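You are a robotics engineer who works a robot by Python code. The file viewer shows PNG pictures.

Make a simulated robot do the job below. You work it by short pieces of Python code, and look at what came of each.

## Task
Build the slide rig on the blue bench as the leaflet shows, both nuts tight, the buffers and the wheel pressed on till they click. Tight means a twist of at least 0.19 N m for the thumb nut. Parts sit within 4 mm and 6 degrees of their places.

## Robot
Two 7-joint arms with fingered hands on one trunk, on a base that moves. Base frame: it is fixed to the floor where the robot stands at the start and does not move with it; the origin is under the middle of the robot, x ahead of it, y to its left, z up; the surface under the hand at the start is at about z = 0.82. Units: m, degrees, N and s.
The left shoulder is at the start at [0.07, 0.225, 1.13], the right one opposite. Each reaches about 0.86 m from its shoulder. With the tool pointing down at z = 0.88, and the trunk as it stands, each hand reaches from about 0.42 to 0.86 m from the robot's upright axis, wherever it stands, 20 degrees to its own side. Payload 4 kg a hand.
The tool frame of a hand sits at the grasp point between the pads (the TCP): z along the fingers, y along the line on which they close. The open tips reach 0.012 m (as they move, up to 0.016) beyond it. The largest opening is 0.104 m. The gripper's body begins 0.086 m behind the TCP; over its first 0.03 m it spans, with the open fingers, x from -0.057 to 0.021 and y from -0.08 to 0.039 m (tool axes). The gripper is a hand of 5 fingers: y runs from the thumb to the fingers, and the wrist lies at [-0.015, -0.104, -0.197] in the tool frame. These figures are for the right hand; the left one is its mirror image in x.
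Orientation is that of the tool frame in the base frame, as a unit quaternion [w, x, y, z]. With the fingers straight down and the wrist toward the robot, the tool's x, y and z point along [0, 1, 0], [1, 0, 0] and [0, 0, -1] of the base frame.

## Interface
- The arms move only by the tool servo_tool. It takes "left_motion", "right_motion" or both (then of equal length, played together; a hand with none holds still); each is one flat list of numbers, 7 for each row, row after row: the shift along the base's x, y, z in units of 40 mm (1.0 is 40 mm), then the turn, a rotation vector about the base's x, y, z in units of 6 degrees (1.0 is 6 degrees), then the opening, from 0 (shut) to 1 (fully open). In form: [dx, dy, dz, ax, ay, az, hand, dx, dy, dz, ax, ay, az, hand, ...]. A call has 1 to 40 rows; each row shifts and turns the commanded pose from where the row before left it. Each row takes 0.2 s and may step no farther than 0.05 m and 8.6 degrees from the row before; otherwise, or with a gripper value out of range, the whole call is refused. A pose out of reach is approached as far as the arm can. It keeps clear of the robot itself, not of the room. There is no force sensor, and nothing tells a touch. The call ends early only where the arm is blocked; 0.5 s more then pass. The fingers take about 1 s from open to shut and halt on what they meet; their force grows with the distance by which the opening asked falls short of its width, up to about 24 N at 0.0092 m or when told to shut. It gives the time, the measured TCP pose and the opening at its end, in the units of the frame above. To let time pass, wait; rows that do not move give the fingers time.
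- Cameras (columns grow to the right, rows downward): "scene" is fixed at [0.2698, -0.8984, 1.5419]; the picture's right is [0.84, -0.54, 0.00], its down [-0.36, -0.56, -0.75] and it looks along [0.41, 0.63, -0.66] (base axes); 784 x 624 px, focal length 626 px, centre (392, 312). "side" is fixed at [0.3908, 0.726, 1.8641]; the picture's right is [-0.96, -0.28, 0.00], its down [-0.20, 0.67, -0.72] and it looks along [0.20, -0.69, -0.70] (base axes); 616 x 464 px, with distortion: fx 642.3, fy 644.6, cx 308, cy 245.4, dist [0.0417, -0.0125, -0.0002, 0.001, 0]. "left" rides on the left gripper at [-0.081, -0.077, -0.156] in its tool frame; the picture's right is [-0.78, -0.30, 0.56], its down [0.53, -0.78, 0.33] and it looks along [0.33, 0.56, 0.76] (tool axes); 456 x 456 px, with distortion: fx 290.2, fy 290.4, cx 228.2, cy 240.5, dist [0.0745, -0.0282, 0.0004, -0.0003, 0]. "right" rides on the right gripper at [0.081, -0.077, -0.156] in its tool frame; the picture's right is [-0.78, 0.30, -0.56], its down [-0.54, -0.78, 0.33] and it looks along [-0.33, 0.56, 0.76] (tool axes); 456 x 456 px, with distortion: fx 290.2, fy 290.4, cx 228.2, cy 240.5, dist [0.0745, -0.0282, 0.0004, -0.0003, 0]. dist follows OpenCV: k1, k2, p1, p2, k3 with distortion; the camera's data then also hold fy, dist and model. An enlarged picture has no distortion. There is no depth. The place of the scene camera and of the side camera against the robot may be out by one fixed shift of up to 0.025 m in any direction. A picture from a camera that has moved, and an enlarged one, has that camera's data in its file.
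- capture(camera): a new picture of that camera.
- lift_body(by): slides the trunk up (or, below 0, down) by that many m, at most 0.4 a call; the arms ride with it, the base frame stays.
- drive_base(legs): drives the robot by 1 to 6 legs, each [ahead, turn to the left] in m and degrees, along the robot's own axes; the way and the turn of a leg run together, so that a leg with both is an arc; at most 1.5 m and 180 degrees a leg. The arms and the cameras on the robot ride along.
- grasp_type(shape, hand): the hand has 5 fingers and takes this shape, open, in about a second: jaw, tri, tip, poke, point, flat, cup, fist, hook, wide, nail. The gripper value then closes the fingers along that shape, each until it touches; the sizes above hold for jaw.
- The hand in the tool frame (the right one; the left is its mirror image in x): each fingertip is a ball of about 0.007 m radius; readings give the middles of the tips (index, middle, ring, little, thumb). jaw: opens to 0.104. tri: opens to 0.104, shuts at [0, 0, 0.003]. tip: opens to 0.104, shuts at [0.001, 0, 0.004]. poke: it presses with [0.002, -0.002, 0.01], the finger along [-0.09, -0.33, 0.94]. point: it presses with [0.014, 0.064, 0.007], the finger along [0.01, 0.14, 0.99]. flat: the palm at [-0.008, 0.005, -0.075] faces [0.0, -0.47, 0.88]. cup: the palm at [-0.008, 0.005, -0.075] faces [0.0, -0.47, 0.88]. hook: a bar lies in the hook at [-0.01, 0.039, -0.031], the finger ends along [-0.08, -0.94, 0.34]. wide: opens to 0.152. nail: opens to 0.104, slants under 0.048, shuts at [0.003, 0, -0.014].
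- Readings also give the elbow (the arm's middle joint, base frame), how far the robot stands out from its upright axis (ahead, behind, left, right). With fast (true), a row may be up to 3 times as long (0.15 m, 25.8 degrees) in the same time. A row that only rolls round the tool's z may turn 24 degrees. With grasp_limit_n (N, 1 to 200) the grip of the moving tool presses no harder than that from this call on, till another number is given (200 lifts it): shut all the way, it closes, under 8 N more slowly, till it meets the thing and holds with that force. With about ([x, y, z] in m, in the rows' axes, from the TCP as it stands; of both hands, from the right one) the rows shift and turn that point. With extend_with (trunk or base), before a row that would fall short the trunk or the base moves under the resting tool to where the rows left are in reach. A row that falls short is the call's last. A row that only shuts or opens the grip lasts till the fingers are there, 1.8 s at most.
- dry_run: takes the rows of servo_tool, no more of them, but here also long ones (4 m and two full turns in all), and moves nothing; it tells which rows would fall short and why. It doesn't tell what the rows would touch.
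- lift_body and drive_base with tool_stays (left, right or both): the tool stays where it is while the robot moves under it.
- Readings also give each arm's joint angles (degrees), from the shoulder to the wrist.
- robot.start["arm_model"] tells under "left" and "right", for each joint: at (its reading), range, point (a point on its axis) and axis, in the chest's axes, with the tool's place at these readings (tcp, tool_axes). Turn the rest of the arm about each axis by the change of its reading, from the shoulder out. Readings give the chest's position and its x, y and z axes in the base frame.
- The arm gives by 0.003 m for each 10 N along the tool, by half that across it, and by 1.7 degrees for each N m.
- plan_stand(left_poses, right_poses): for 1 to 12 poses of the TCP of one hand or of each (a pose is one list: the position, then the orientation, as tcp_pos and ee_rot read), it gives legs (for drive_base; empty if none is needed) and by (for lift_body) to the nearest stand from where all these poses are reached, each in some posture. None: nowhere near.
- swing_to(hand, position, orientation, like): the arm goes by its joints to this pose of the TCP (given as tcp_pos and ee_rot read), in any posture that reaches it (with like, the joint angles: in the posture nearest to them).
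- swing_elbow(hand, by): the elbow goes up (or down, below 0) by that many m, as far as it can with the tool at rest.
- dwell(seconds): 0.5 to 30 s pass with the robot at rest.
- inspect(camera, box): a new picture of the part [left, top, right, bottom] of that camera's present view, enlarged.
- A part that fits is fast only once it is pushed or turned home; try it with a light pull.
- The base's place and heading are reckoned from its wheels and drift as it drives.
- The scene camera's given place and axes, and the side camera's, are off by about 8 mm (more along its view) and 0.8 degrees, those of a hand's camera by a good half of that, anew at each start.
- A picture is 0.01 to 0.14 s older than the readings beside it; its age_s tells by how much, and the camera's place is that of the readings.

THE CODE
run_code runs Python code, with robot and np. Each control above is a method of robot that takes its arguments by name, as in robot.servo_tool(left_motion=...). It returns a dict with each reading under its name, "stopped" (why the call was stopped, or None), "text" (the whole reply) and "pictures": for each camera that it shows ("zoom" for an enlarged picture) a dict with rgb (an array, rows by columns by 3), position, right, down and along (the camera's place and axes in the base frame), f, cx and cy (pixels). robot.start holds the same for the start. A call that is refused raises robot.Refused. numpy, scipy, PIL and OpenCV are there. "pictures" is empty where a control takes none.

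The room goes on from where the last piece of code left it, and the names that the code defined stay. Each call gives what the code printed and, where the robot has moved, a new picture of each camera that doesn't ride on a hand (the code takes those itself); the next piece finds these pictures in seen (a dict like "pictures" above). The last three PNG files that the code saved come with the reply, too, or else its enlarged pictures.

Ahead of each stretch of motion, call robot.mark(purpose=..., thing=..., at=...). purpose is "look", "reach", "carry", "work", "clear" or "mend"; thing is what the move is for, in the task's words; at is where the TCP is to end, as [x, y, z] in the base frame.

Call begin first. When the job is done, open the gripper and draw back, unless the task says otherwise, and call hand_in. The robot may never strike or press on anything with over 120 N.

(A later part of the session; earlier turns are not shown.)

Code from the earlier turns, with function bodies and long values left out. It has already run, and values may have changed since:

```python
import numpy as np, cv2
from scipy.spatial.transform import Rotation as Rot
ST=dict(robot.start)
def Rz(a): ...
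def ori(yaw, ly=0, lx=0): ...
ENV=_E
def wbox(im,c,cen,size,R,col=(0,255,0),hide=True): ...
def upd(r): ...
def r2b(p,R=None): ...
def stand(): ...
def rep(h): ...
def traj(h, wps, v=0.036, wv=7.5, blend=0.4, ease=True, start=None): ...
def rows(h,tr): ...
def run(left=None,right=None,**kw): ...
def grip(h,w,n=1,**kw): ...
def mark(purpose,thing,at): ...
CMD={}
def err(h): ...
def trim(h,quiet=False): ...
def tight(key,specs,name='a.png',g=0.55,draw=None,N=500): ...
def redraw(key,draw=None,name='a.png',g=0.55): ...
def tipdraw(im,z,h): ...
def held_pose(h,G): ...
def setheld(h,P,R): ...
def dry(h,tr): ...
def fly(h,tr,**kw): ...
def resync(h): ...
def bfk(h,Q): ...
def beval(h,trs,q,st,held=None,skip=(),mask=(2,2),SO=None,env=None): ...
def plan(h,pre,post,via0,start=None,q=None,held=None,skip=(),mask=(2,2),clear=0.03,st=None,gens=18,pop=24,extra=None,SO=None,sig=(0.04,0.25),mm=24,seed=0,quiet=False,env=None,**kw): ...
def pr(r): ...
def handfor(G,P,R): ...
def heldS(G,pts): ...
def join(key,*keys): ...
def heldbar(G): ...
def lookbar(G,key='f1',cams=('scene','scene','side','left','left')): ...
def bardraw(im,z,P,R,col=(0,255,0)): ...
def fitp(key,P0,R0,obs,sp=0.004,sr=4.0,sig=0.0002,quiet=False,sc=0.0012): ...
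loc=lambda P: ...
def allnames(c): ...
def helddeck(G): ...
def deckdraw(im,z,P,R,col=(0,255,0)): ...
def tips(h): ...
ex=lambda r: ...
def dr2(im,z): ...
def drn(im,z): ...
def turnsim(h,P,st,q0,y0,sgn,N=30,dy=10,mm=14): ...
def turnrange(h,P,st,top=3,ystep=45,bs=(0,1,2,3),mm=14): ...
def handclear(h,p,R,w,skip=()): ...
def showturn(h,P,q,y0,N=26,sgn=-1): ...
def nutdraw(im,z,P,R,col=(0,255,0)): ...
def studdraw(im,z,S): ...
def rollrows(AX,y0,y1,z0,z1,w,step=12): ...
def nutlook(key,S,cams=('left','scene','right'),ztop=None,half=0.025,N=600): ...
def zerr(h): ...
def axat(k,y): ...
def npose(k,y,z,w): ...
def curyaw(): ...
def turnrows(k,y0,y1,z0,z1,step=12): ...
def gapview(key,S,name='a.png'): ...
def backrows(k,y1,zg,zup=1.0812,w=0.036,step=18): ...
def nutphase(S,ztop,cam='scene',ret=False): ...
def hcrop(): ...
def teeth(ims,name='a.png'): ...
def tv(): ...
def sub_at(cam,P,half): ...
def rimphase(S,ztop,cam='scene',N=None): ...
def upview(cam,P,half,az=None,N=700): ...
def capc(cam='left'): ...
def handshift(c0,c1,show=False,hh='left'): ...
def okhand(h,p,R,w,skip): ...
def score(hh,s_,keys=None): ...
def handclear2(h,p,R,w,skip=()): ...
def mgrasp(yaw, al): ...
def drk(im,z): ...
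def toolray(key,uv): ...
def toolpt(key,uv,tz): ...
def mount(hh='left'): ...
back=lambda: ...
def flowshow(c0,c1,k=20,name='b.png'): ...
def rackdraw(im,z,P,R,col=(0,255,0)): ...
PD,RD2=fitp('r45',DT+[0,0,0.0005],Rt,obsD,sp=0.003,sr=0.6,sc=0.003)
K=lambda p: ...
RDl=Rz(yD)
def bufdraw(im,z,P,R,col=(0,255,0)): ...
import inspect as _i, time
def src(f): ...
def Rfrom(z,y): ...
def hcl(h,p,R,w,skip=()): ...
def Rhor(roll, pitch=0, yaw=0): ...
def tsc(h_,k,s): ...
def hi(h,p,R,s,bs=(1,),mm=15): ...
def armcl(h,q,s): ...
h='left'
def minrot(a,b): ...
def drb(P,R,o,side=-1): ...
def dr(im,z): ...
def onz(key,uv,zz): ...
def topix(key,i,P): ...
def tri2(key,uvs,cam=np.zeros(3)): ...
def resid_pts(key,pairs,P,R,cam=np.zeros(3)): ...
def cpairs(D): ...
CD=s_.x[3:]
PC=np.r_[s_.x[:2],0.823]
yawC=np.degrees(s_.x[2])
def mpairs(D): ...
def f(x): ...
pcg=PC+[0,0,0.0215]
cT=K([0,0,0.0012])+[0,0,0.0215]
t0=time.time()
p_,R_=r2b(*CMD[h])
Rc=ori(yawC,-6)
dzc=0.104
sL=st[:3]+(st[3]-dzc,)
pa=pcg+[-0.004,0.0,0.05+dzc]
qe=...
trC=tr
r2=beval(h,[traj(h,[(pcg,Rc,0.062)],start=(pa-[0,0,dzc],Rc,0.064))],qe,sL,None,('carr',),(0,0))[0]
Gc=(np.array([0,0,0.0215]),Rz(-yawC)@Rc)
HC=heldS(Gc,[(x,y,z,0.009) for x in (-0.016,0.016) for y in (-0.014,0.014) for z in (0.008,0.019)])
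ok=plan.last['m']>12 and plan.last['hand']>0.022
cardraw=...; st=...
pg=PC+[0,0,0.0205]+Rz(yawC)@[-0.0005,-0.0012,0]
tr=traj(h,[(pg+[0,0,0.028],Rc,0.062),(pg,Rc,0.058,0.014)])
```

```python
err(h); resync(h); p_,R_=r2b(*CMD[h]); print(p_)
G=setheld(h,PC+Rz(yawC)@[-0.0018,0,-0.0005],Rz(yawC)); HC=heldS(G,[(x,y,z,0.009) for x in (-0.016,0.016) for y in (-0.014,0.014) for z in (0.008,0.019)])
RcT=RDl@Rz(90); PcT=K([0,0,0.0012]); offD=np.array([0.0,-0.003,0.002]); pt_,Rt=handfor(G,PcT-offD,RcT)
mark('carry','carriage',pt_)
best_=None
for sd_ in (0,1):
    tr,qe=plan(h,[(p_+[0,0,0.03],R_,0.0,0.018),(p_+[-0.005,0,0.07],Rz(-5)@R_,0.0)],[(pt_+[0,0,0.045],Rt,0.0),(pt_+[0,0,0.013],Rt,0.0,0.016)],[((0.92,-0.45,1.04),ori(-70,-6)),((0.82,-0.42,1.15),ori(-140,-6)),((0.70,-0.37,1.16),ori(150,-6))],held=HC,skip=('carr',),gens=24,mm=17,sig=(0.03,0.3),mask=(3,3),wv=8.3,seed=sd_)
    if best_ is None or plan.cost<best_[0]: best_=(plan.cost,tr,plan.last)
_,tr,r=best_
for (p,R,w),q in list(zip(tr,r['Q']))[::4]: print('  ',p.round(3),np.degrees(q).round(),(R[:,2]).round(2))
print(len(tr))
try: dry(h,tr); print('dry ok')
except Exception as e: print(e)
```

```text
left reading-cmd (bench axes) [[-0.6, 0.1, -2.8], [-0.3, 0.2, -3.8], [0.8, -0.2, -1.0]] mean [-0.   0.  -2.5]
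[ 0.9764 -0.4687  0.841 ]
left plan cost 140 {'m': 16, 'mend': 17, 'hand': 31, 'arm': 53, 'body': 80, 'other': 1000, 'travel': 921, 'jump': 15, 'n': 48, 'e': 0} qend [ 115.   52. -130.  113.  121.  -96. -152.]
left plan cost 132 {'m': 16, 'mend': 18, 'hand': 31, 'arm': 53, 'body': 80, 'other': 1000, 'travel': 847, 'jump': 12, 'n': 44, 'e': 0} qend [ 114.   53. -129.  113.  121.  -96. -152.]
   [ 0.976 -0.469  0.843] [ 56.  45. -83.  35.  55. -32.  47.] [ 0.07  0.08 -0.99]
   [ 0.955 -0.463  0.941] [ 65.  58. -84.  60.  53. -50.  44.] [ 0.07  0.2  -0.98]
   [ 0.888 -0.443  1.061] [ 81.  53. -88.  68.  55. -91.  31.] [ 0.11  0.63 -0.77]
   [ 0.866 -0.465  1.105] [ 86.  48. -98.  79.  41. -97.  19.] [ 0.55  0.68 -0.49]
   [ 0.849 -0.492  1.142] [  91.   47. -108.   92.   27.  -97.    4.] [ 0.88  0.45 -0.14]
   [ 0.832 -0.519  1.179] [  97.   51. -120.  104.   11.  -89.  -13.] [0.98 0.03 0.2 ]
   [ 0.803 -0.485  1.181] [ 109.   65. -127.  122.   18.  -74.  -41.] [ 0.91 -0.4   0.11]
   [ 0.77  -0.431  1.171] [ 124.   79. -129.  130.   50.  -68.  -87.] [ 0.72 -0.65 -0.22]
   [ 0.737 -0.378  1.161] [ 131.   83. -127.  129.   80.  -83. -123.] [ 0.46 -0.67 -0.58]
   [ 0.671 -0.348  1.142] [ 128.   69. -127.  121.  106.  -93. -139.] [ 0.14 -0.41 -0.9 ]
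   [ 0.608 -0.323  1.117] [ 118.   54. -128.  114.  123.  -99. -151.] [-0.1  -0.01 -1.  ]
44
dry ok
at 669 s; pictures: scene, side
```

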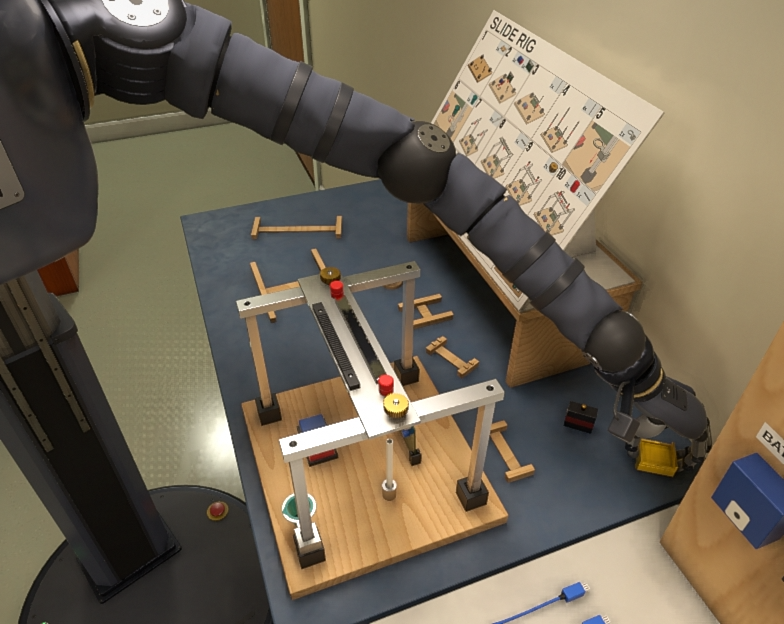

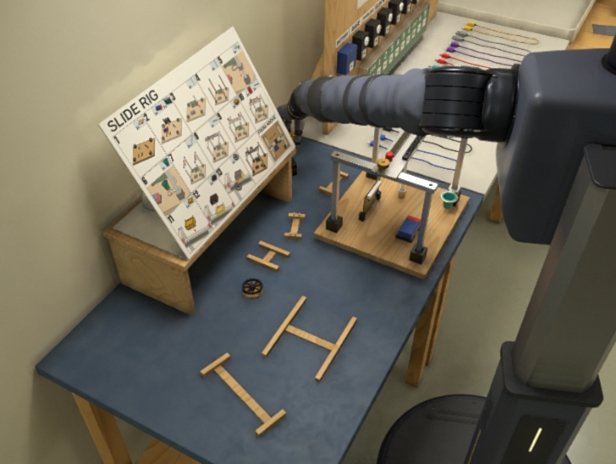

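```python
def tiltcost(h,st,w=1.0):
    Rb=Rz(st[2])
    def ex(r):
        _,R,_,_=bfk(h,r['Q']); t=np.degrees(np.arccos(np.clip(-R[:,2,2],-1,1))); return w*np.maximum(0,t-15).mean()*3
    return ex
best_=None
for sd_,via in enumerate(([((0.91,-0.45,1.02),ori(-80,-6)),((0.80,-0.42,1.13),ori(-150,-6)),((0.69,-0.37,1.135),ori(150,-6))],[((0.88,-0.45,0.98),ori(-100,-6)),((0.82,-0.42,1.10),ori(-170,-6)),((0.70,-0.37,1.135),ori(130,-6))])):
    tr,qe=plan(h,[(p_+[0,0,0.03],R_,0.0,0.018),(p_+[-0.005,0,0.07],Rz(-5)@R_,0.0)],[(pt_+[0,0,0.04],Rt,0.0),(pt_+[0,0,0.013],Rt,0.0,0.016)],via,held=HC,skip=('carr',),gens=26,mm=17,sig=(0.025,0.15),mask=(3,3),wv=8.3,seed=sd_,extra=tiltcost(h,st))
    if best_ is None or plan.cost<best_[0]: best_=(plan.cost,tr,plan.last)
_,tr,r=best_
for (p,R,w),q in list(zip(tr,r['Q']))[::3]: print('  ',p.round(3),np.degrees(q).round(),(R[:,2]).round(2))
try: dry(h,tr); print('dry ok')
except Exception as e: print(e)
```

```text
left plan cost 155 {'m': 17, 'mend': 17, 'hand': 29, 'arm': 53, 'body': 80, 'other': 1000, 'travel': 847, 'jump': 10, 'n': 44, 'e': 0} qend [ 115.   52. -130.  113.  121.  -96. -152.]
left plan cost 159 {'m': 16, 'mend': 18, 'hand': 30, 'arm': 51, 'body': 80, 'other': 1000, 'travel': 739, 'jump': 16, 'n': 39, 'e': 0} qend [ 113.   53. -127.  113.  120.  -97. -151.]
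   [ 0.976 -0.469  0.843] [ 56.  45. -83.  35.  55. -32.  47.] [ 0.07  0.08 -0.99]
   [ 0.968 -0.468  0.91 ] [ 60.  56. -83.  54.  53. -39.  46.] [ 0.08  0.09 -0.99]
   [ 0.91  -0.464  0.999] [ 70.  67. -85.  79.  54. -52.  31.] [ 0.2   0.19 -0.96]
   [ 0.848 -0.453  1.084] [ 79.  72. -83.  96.  60. -66.  12.] [ 0.34  0.24 -0.91]
   [ 0.795 -0.375  1.131] [ 81.  90. -80. 116.  71. -63.   6.] [ 0.29  0.13 -0.95]
   [ 0.742 -0.292  1.175] [ 86. 109. -77. 130.  90. -60.  -8.] [ 0.21  0.01 -0.98]
   [ 0.693 -0.218  1.215] [ 94. 128. -74. 137. 113. -65. -29.] [ 0.12 -0.1  -0.99]
   [ 0.681 -0.24   1.199] [102. 127. -87. 134. 122. -62. -58.] [ 0.12 -0.31 -0.94]
   [ 0.673 -0.271  1.178] [ 110.  122. -101.  128.  130.  -64.  -89.] [ 0.05 -0.51 -0.86]
   [ 0.665 -0.302  1.158] [ 116.  113. -114.  119.  137.  -69. -118.] [-0.11 -0.65 -0.76]
   [ 0.657 -0.333  1.137] [ 119.  100. -126.  110.  145.  -74. -147.] [-0.3  -0.69 -0.65]
   [ 0.643 -0.335  1.129] [ 119.   86. -127.  107.  140.  -84. -153.] [-0.39 -0.52 -0.76]
   [ 0.628 -0.33   1.124] [ 120.   73. -128.  108.  133.  -92. -152.] [-0.34 -0.28 -0.9 ]
   [ 0.612 -0.324  1.119] [ 119.   59. -128.  112.  126.  -97. -152.] [-0.18 -0.06 -0.98]
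   [ 0.606 -0.322  1.092] [ 115.   52. -130.  113.  121.  -96. -152.] [-0.1   0.01 -0.99]
dry ok
at 669 s; pictures: scene, side
```

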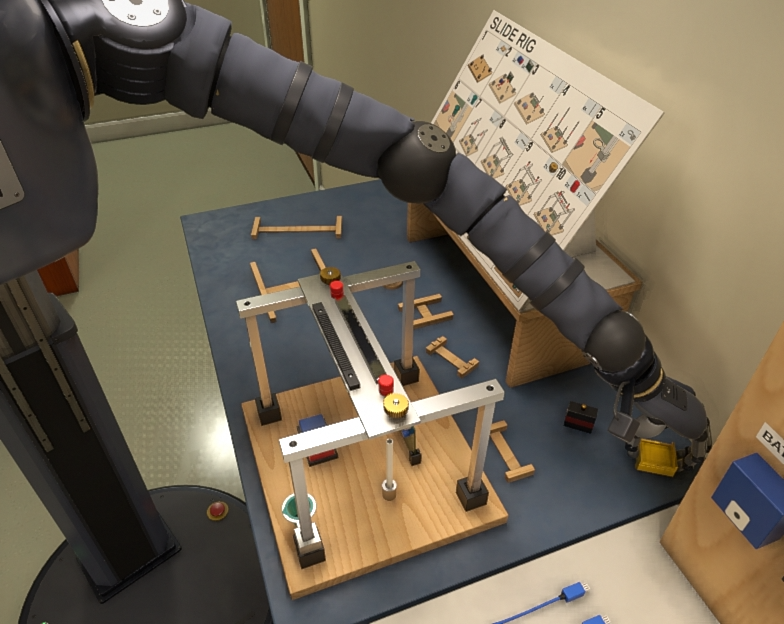

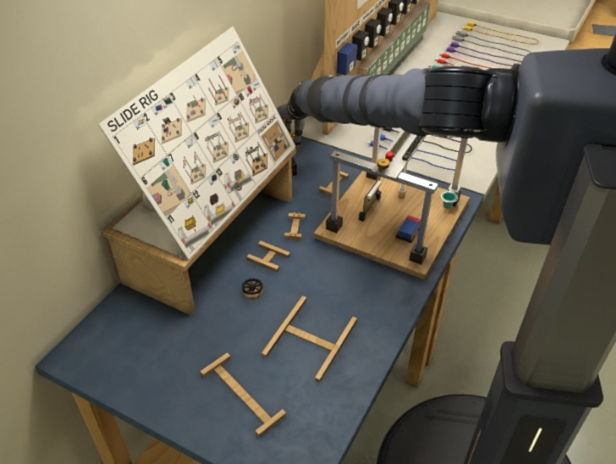

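```python
def dry2(h,tr):
    t=tr if len(tr)<=40 else [tr[int(round(i))] for i in np.linspace(0,len(tr)-1,40)]
    return robot.dry_run(**{h+'_motion':rows(h,t)})['text'].split('\n')[0]
q0=np.radians(ST['left_joint angles']); CAND=[]
for via in ([((0.91,-0.455,1.02),ori(-75,-6)),((0.81,-0.42,1.125),ori(-140,-6)),((0.69,-0.37,1.135),ori(155,-6))],
            [((0.90,-0.455,1.02),ori(-90,-6)),((0.81,-0.42,1.125),ori(-165,-6)),((0.69,-0.365,1.135),ori(135,-6))],
            [((0.90,-0.455,1.02),ori(-70,-6)),((0.80,-0.41,1.125),ori(-130,-6)),((0.67,-0.35,1.135),ori(165,-6))]):
    tr=traj(h,[(p_+[0,0,0.03],R_,0.0,0.018),(p_+[-0.005,0,0.07],Rz(-5)@R_,0.0)]+[(np.array(a),b,0.0) for a,b in via]+[(pt_+[0,0,0.04],Rt,0.0),(pt_+[0,0,0.013],Rt,0.0,0.016)],wv=8.3)
    r=beval(h,[tr],q0,st,HC,('carr',),(3,3))[0]; pr(r); print(np.degrees(r['Q'][::5]).round().astype(int).tolist()); print(dry2(h,tr)); CAND.append(tr)
```

```text
{'m': -7, 'mend': -5, 'hand': 29, 'arm': 53, 'body': 80, 'other': 1000, 'travel': 546, 'jump': 13, 'n': 35, 'e': 0} [  72.   58.  -75.  113.  109. -120. -141.]
[[56, 45, -83, 35, 55, -32, 47], [63, 66, -83, 68, 63, -38, 28], [68, 77, -77, 81, 100, -46, -32], [73, 77, -71, 81, 118, -72, -72], [74, 73, -70, 86, 122, -93, -97], [75, 67, -71, 96, 121, -109, -116], [75, 60, -73, 110, 114, -121, -135]]
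every row is in reach
{'m': -7, 'mend': -5, 'hand': 29, 'arm': 53, 'body': 80, 'other': 1000, 'travel': 553, 'jump': 14, 'n': 35, 'e': 0} [  71.   58.  -75.  113.  108. -120. -140.]
[[56, 45, -83, 35, 55, -32, 47], [62, 64, -83, 65, 64, -35, 27], [65, 74, -76, 74, 103, -44, -38], [70, 72, -70, 70, 118, -73, -79], [75, 67, -69, 72, 120, -99, -103], [76, 65, -70, 88, 119, -113, -121], [74, 60, -73, 109, 114, -121, -136]]
every row is in reach
{'m': -6, 'mend': -4, 'hand': 29, 'arm': 53, 'body': 80, 'other': 1000, 'travel': 553, 'jump': 12, 'n': 35, 'e': 0} [  73.   58.  -76.  113.  109. -119. -141.]
[[56, 45, -83, 35, 55, -32, 47], [64, 67, -83, 72, 60, -39, 32], [70, 80, -78, 88, 97, -46, -26], [73, 82, -72, 90, 118, -69, -67], [74, 78, -71, 97, 124, -88, -92], [75, 69, -72, 103, 122, -106, -113], [75, 60, -74, 111, 115, -120, -134]]
every row is in reach
at 669 s; pictures: scene, side
```

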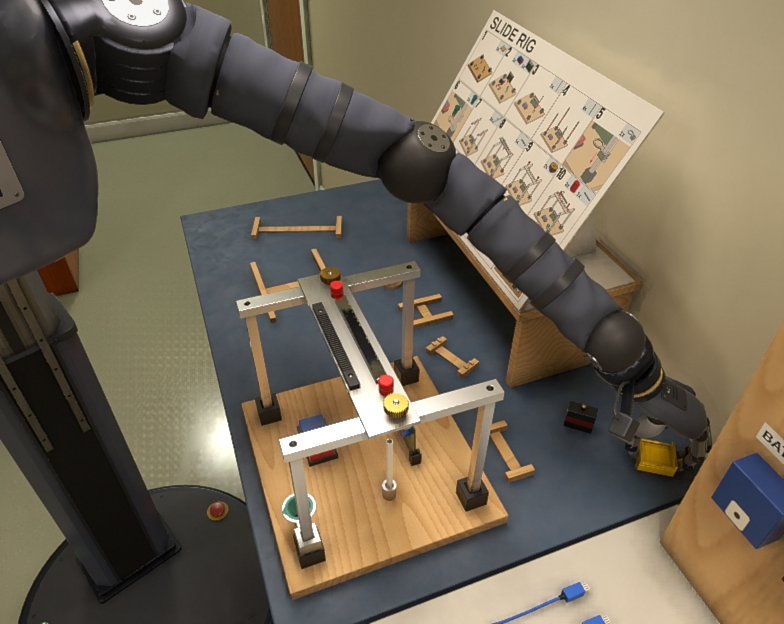

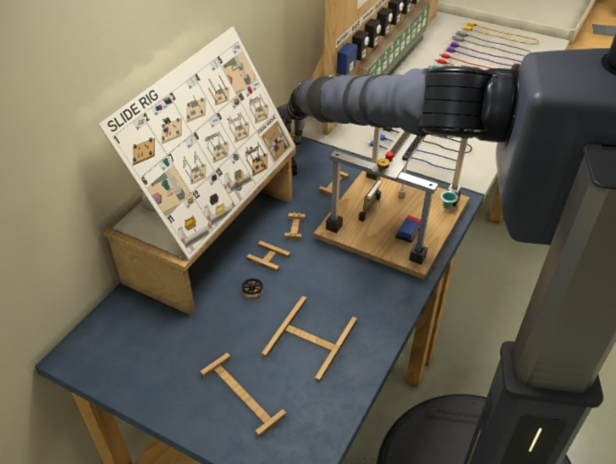

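```python
run(left=CAND[0]); trim(h); ENV.pop('carr'); print(ST['left_fingertips'])
Ph,Rh=held_pose(h,G); print(Ph)
def raildraw(im,z,o=0): wbox(im,z,K([0,0,0.004])-o,[0.013,0.144,0.008],RD2,(255,0,255))
tight('k',[('scene',PcT+[0,0,0.018],0.042),('left',PcT+[0,0,0.02],0.05)],'a.png',draw=lambda im,z:(cardraw(im,z,Ph+(offD if z['cam']!='left' else 0),Rh),raildraw(im,z,offD if z['cam']=='left' else 0)),N=950)
```

```text
left t=676.4 tcp [ 0.6067 -0.3213  1.0917] err mm [0.5 0.8 1.4] deg [0.04 0.14 0.26] w 0.0394 q [92.3, 58.8, -100.5, 113.0, 113.8, -109.4, -144.9] el [ 0.771 -0.161  1.336]
left reading-cmd [0.  0.2 1.1] [0.04 0.14 0.26]
[[-0.0088, 0.0258, 0.0039], [0.0079, 0.0265, 0.0041], [0.025, -0.0043, -0.0664], [0.0367, -0.0047, -0.0711], [-0.0015, -0.0312, 0.0024]]
[ 0.605  -0.3233  1.0724]
at 676 s; pictures: scene, side, a.png
```

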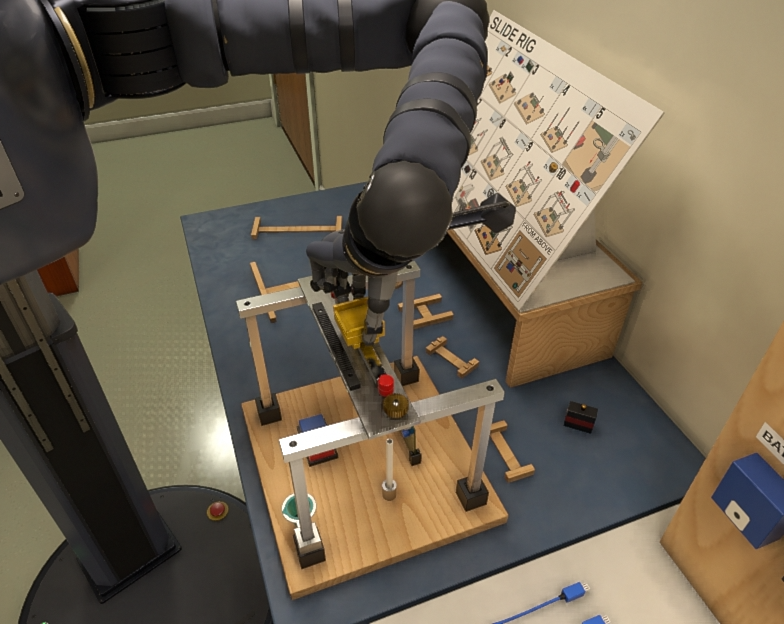

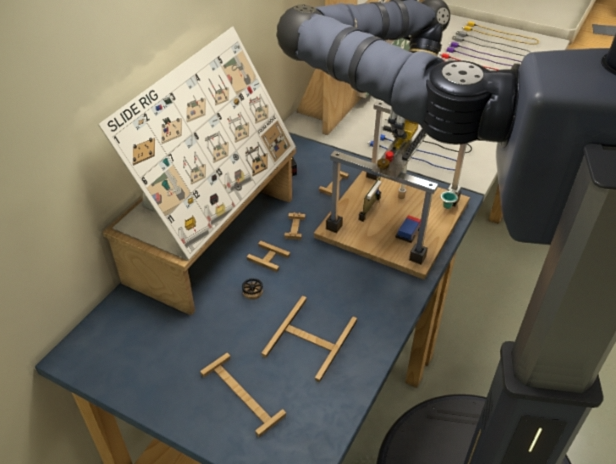

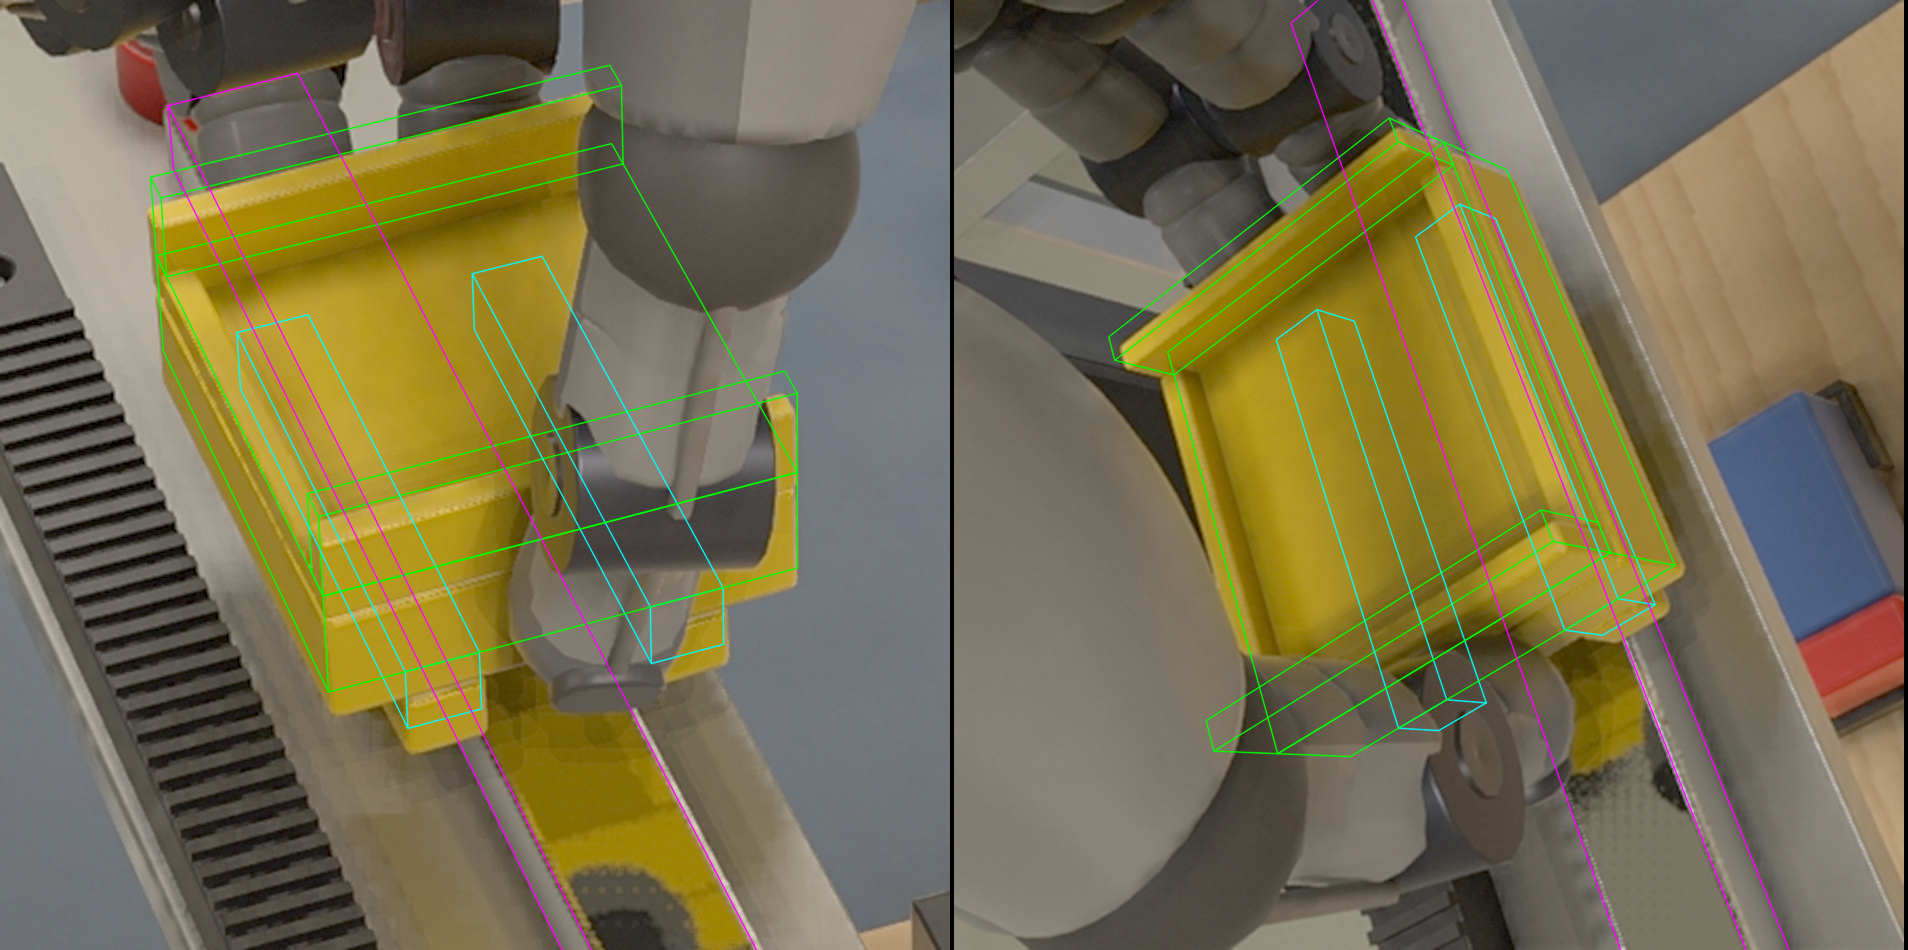

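```python
tight('ks',[('side',PcT+[0,0,0.018],0.042)],'b.png',N=950); join('kk','k','ks')
```

```text
at 676 s; pictures: b.png
```

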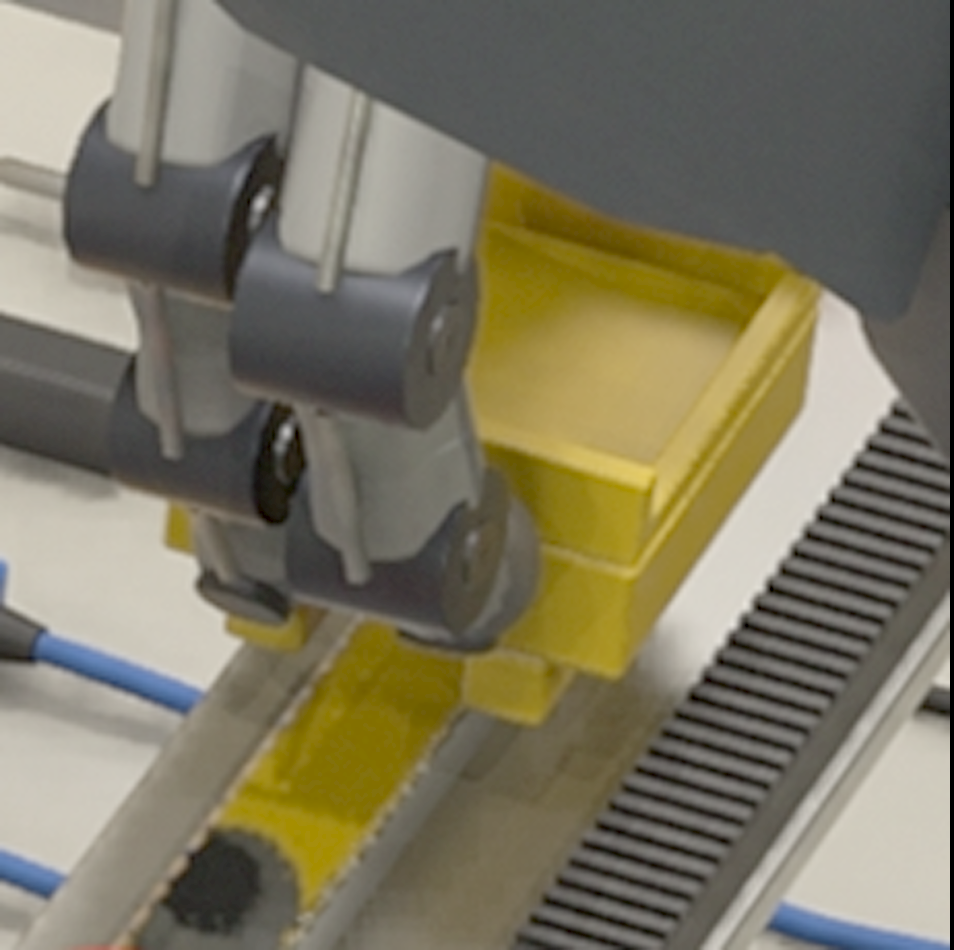

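```python
a,b,t,h1,h2,h3,h4,g1,g2=CD[:9]; g1=0.0078; g2=0.0146; X=1908
obs=[('p',(-a,b,h4),(320,547)),('p',(-a,b,h1),(332,717),(X+806,402)),('p',(a,b,h4),(147,208),(X+645,490)),('p',(a,b,h1),(162,379),(X+620,680)),('p',(-a,-b,h4),(794,417)),('p',(-a+t,-b,h4),(783,393)),('p',(-a,-b,h1),(798,588)),
     ('p',(-a,g2,0),(410,756)),('p',(-a,g1,0),(488,736)),('p',(-a,-g2,0),(729,663)),('p',(a,g2,0),(X+540,727)),('p',(a,g1,0),(X+463,705)),('p',(a,-g1,0),(X+299,652)),('p',(a,-g2,0),(X+224,630)),('p',(a,-b,h1),(X+164,546))]
Pf,Rf=fitp('kk',Ph+offD,Rh,obs,sp=0.005,sr=5)
print('vs seat',((Pf-PcT)*1000).round(1),np.degrees(Rot.from_matrix(Rf@RcT.T).as_rotvec()).round(1))
Pr,Rr=fitp('kk',K([0,0,0.008]),RD2,[('l',(0.0065,-0.07,-0.0003),(0.0065,0.07,-0.0003),(642,712),(760,945),(X+358,618),(X+130,938)),('l',(-0.006,-0.07,0),(-0.006,0.07,0),(497,760),(597,945),(X+455,715),(X+300,935))],sp=0.001,sr=0.4)
redraw('ks',lambda im,z:(cardraw(im,z,Pf,Rf),raildraw(im,z)),'b.png')
```

```text
fit [ 0.6046 -0.3273  1.0721] d mm [-0.3 -1.  -2.2] deg [-0.4 -0.5  0.7] sd [0.1 0.1 0.1] [0.2 0.2 0.1] cams [0. 0. 0. 0. 0. 0.] 
  res [ 0.   0.2 -0.  -0.1 -0.3  0.  -0.2  0.2  0.2 -0.1 -0.1 -0.1  0.  -0.4  0.1 -0.2 -0.3 -0.1  0.   0.1 -0.1  0.2  0.2  0.1  0.   0.1 -0.   0.  -0.   0.   0.1  0.   0.1 -0.1  0.2 -0.2 -0.2 -0.2 -0.1
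  0.2 -0.2 -0.3  0.1 -0.2  0.   0.   0.1 -0.1 -0.1  0.1  0.1  0.1  0.2 -0.3]
vs seat [-0.4 -0.9 11.3] [-0.4 -0.5  0.9]
fit [ 0.6047 -0.3264  1.0679] d mm [-0.2  0.   0.4] deg [-0.2 -0.4  0.5] sd [0.3 1.  0.9] [0.4 0.4 0.2] cams [0. 0. 0. 0. 0. 0.] 
  res [ 0.7  0.1  0.2  0.1 -0.5 -0.2 -0.2 -0.2]
at 676 s; pictures: b.png
```

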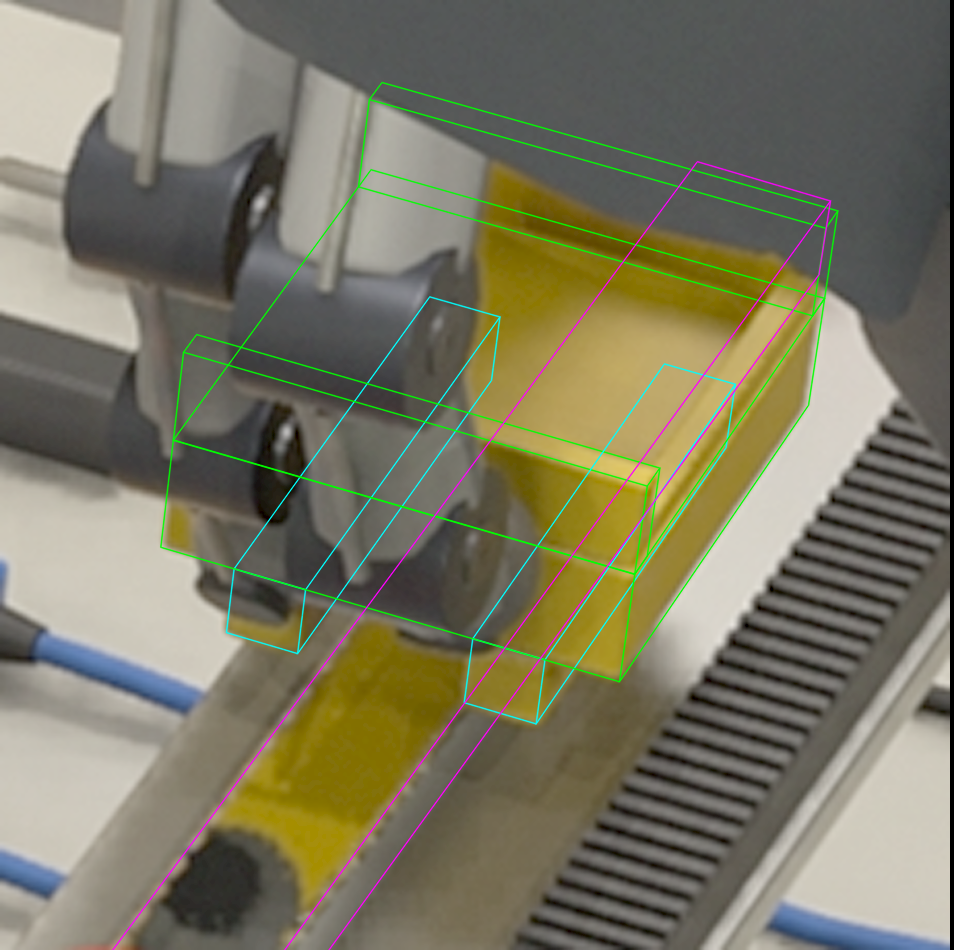

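```python
p_,R_=r2b(*CMD[h]); Rr=RcT@Rf.T; tgt=PcT+[-0.0001,0.0003,0]; z0b=zerr(h)
pS=tgt+Rr@(p_-Pf); RS=Rr@R_
run(left=[(pS+[0,0,d],RS,0.0) for d in (0.0095,0.0075,0.005,0.0025,0.0008)]); print(z0b,zerr(h),ST['left_fingertips'])
tight('k',[('scene',PcT+[0,0,0.01],0.04),('side',PcT+[0,0,0.01],0.04)],'a.png',draw=lambda im,z:(cardraw(im,z,tgt,RcT)),N=950)
```

```text
left t=677.6 tcp [ 0.6077 -0.322   1.0811] err mm [ 1.  -1.   0.8] deg [-0.14  0.1   0.04] w 0.0401 q [91.0, 58.6, -100.8, 112.6, 112.5, -108.9, -146.5] el [ 0.765 -0.163  1.328]
0.5617382773757859 0.6347031158348374 [[-0.0088, 0.0258, 0.0039], [0.0079, 0.0265, 0.0041], [0.025, -0.0043, -0.0664], [0.0367, -0.0047, -0.0711], [-0.0004, -0.0316, 0.0032]]
at 678 s; pictures: scene, side, a.png
```

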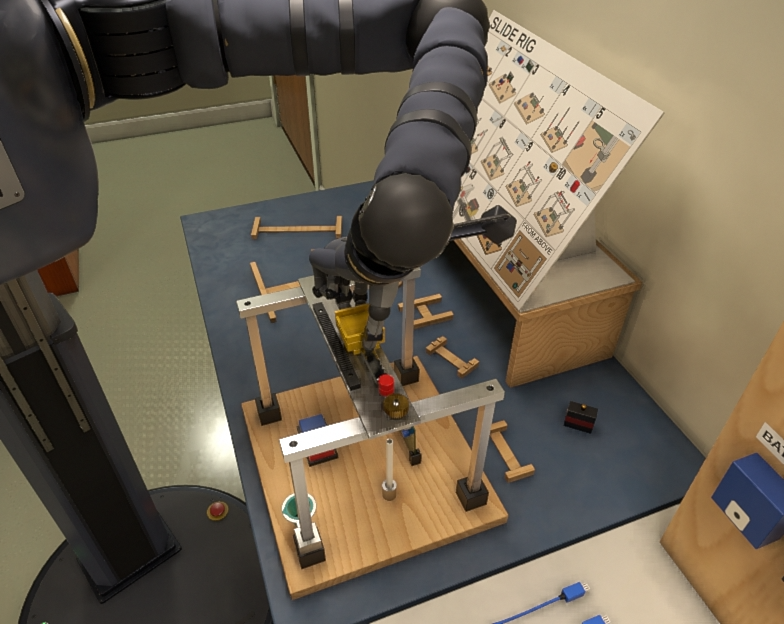

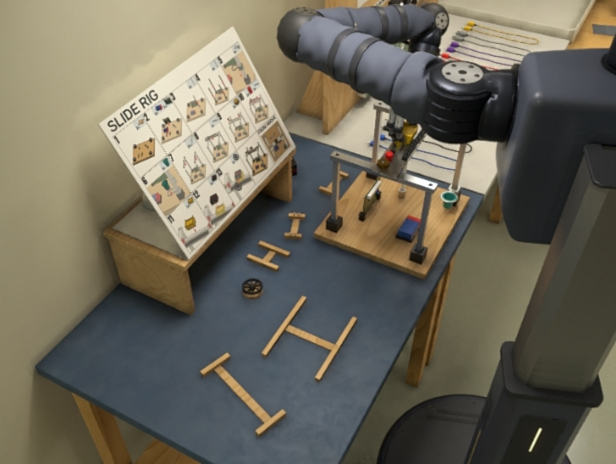

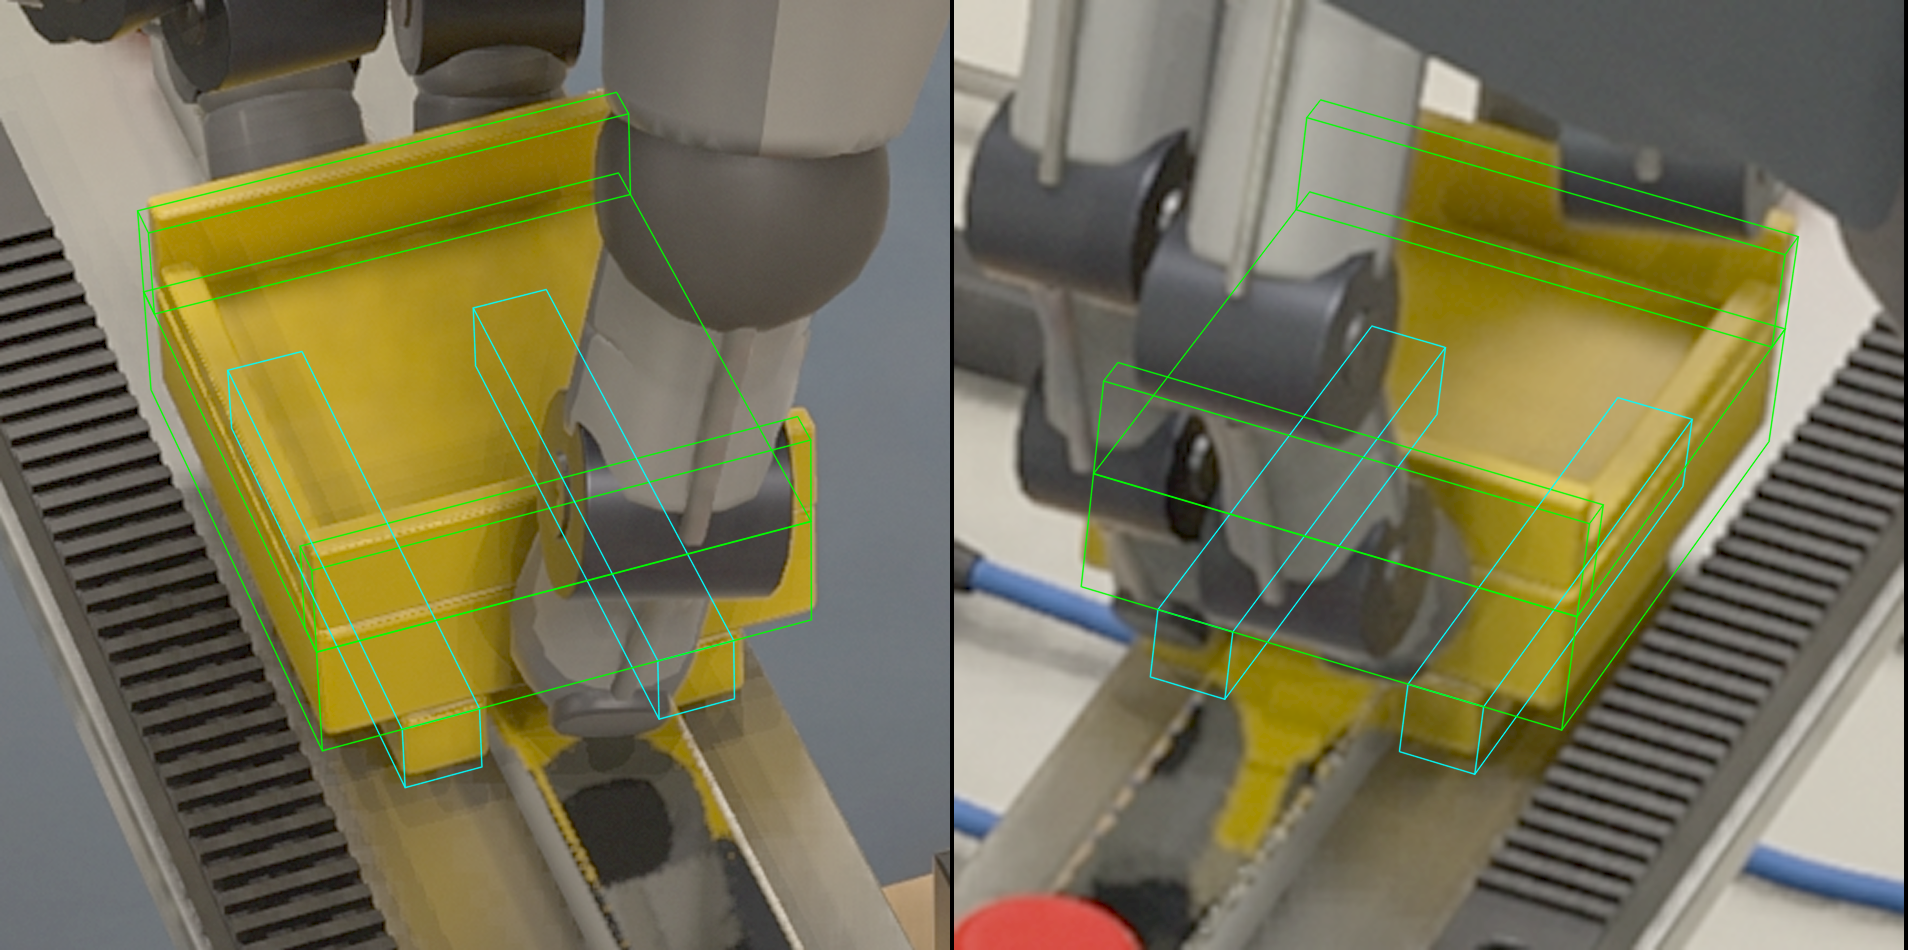

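```python
run(left=[(pS+[-0.0004,0.0003,0.0],RS,0.0),(pS+[-0.0004,0.0003,-0.001],RS,0.0)]); print(zerr(h),ST['left_fingertips'])
mark('clear','carriage',pS+[0,0,0.04]); grip(h,0.058); print(ST['left_fingertips'])
tight('k',[('scene',PcT+[0,0,0.01],0.04),('side',PcT+[0,0,0.01],0.04)],'a.png',draw=lambda im,z:(cardraw(im,z,tgt,RcT)),N=950)
```

```text
left t=678.3 tcp [ 0.6059 -0.3211  1.0802] err mm [-0.3 -0.5  1.7] deg [-0.03  0.12 -0.08] w 0.0402 q [90.7, 58.7, -100.8, 112.7, 112.3, -108.7, -146.4] el [ 0.768 -0.162  1.328]
1.101261155894188 [[-0.0088, 0.0258, 0.0039], [0.0079, 0.0265, 0.0041], [0.025, -0.0043, -0.0664], [0.0367, -0.0047, -0.0711], [-0.0004, -0.0316, 0.0032]]
left t=679.8 tcp [ 0.6056 -0.3206  1.0786] err mm [-0.7  0.1  0.1] deg [-0.03  0.12 -0.08] w 0.0584 q [90.7, 58.7, -100.9, 112.7, 112.2, -108.6, -146.5] el [ 0.767 -0.161  1.329]
[[-0.0083, 0.0363, 0.0047], [0.0088, 0.0364, 0.0045], [0.0248, -0.0062, -0.057], [0.0373, -0.0082, -0.0642], [-0.0002, -0.037, 0.0036]]
at 680 s; pictures: scene, side, a.png
```

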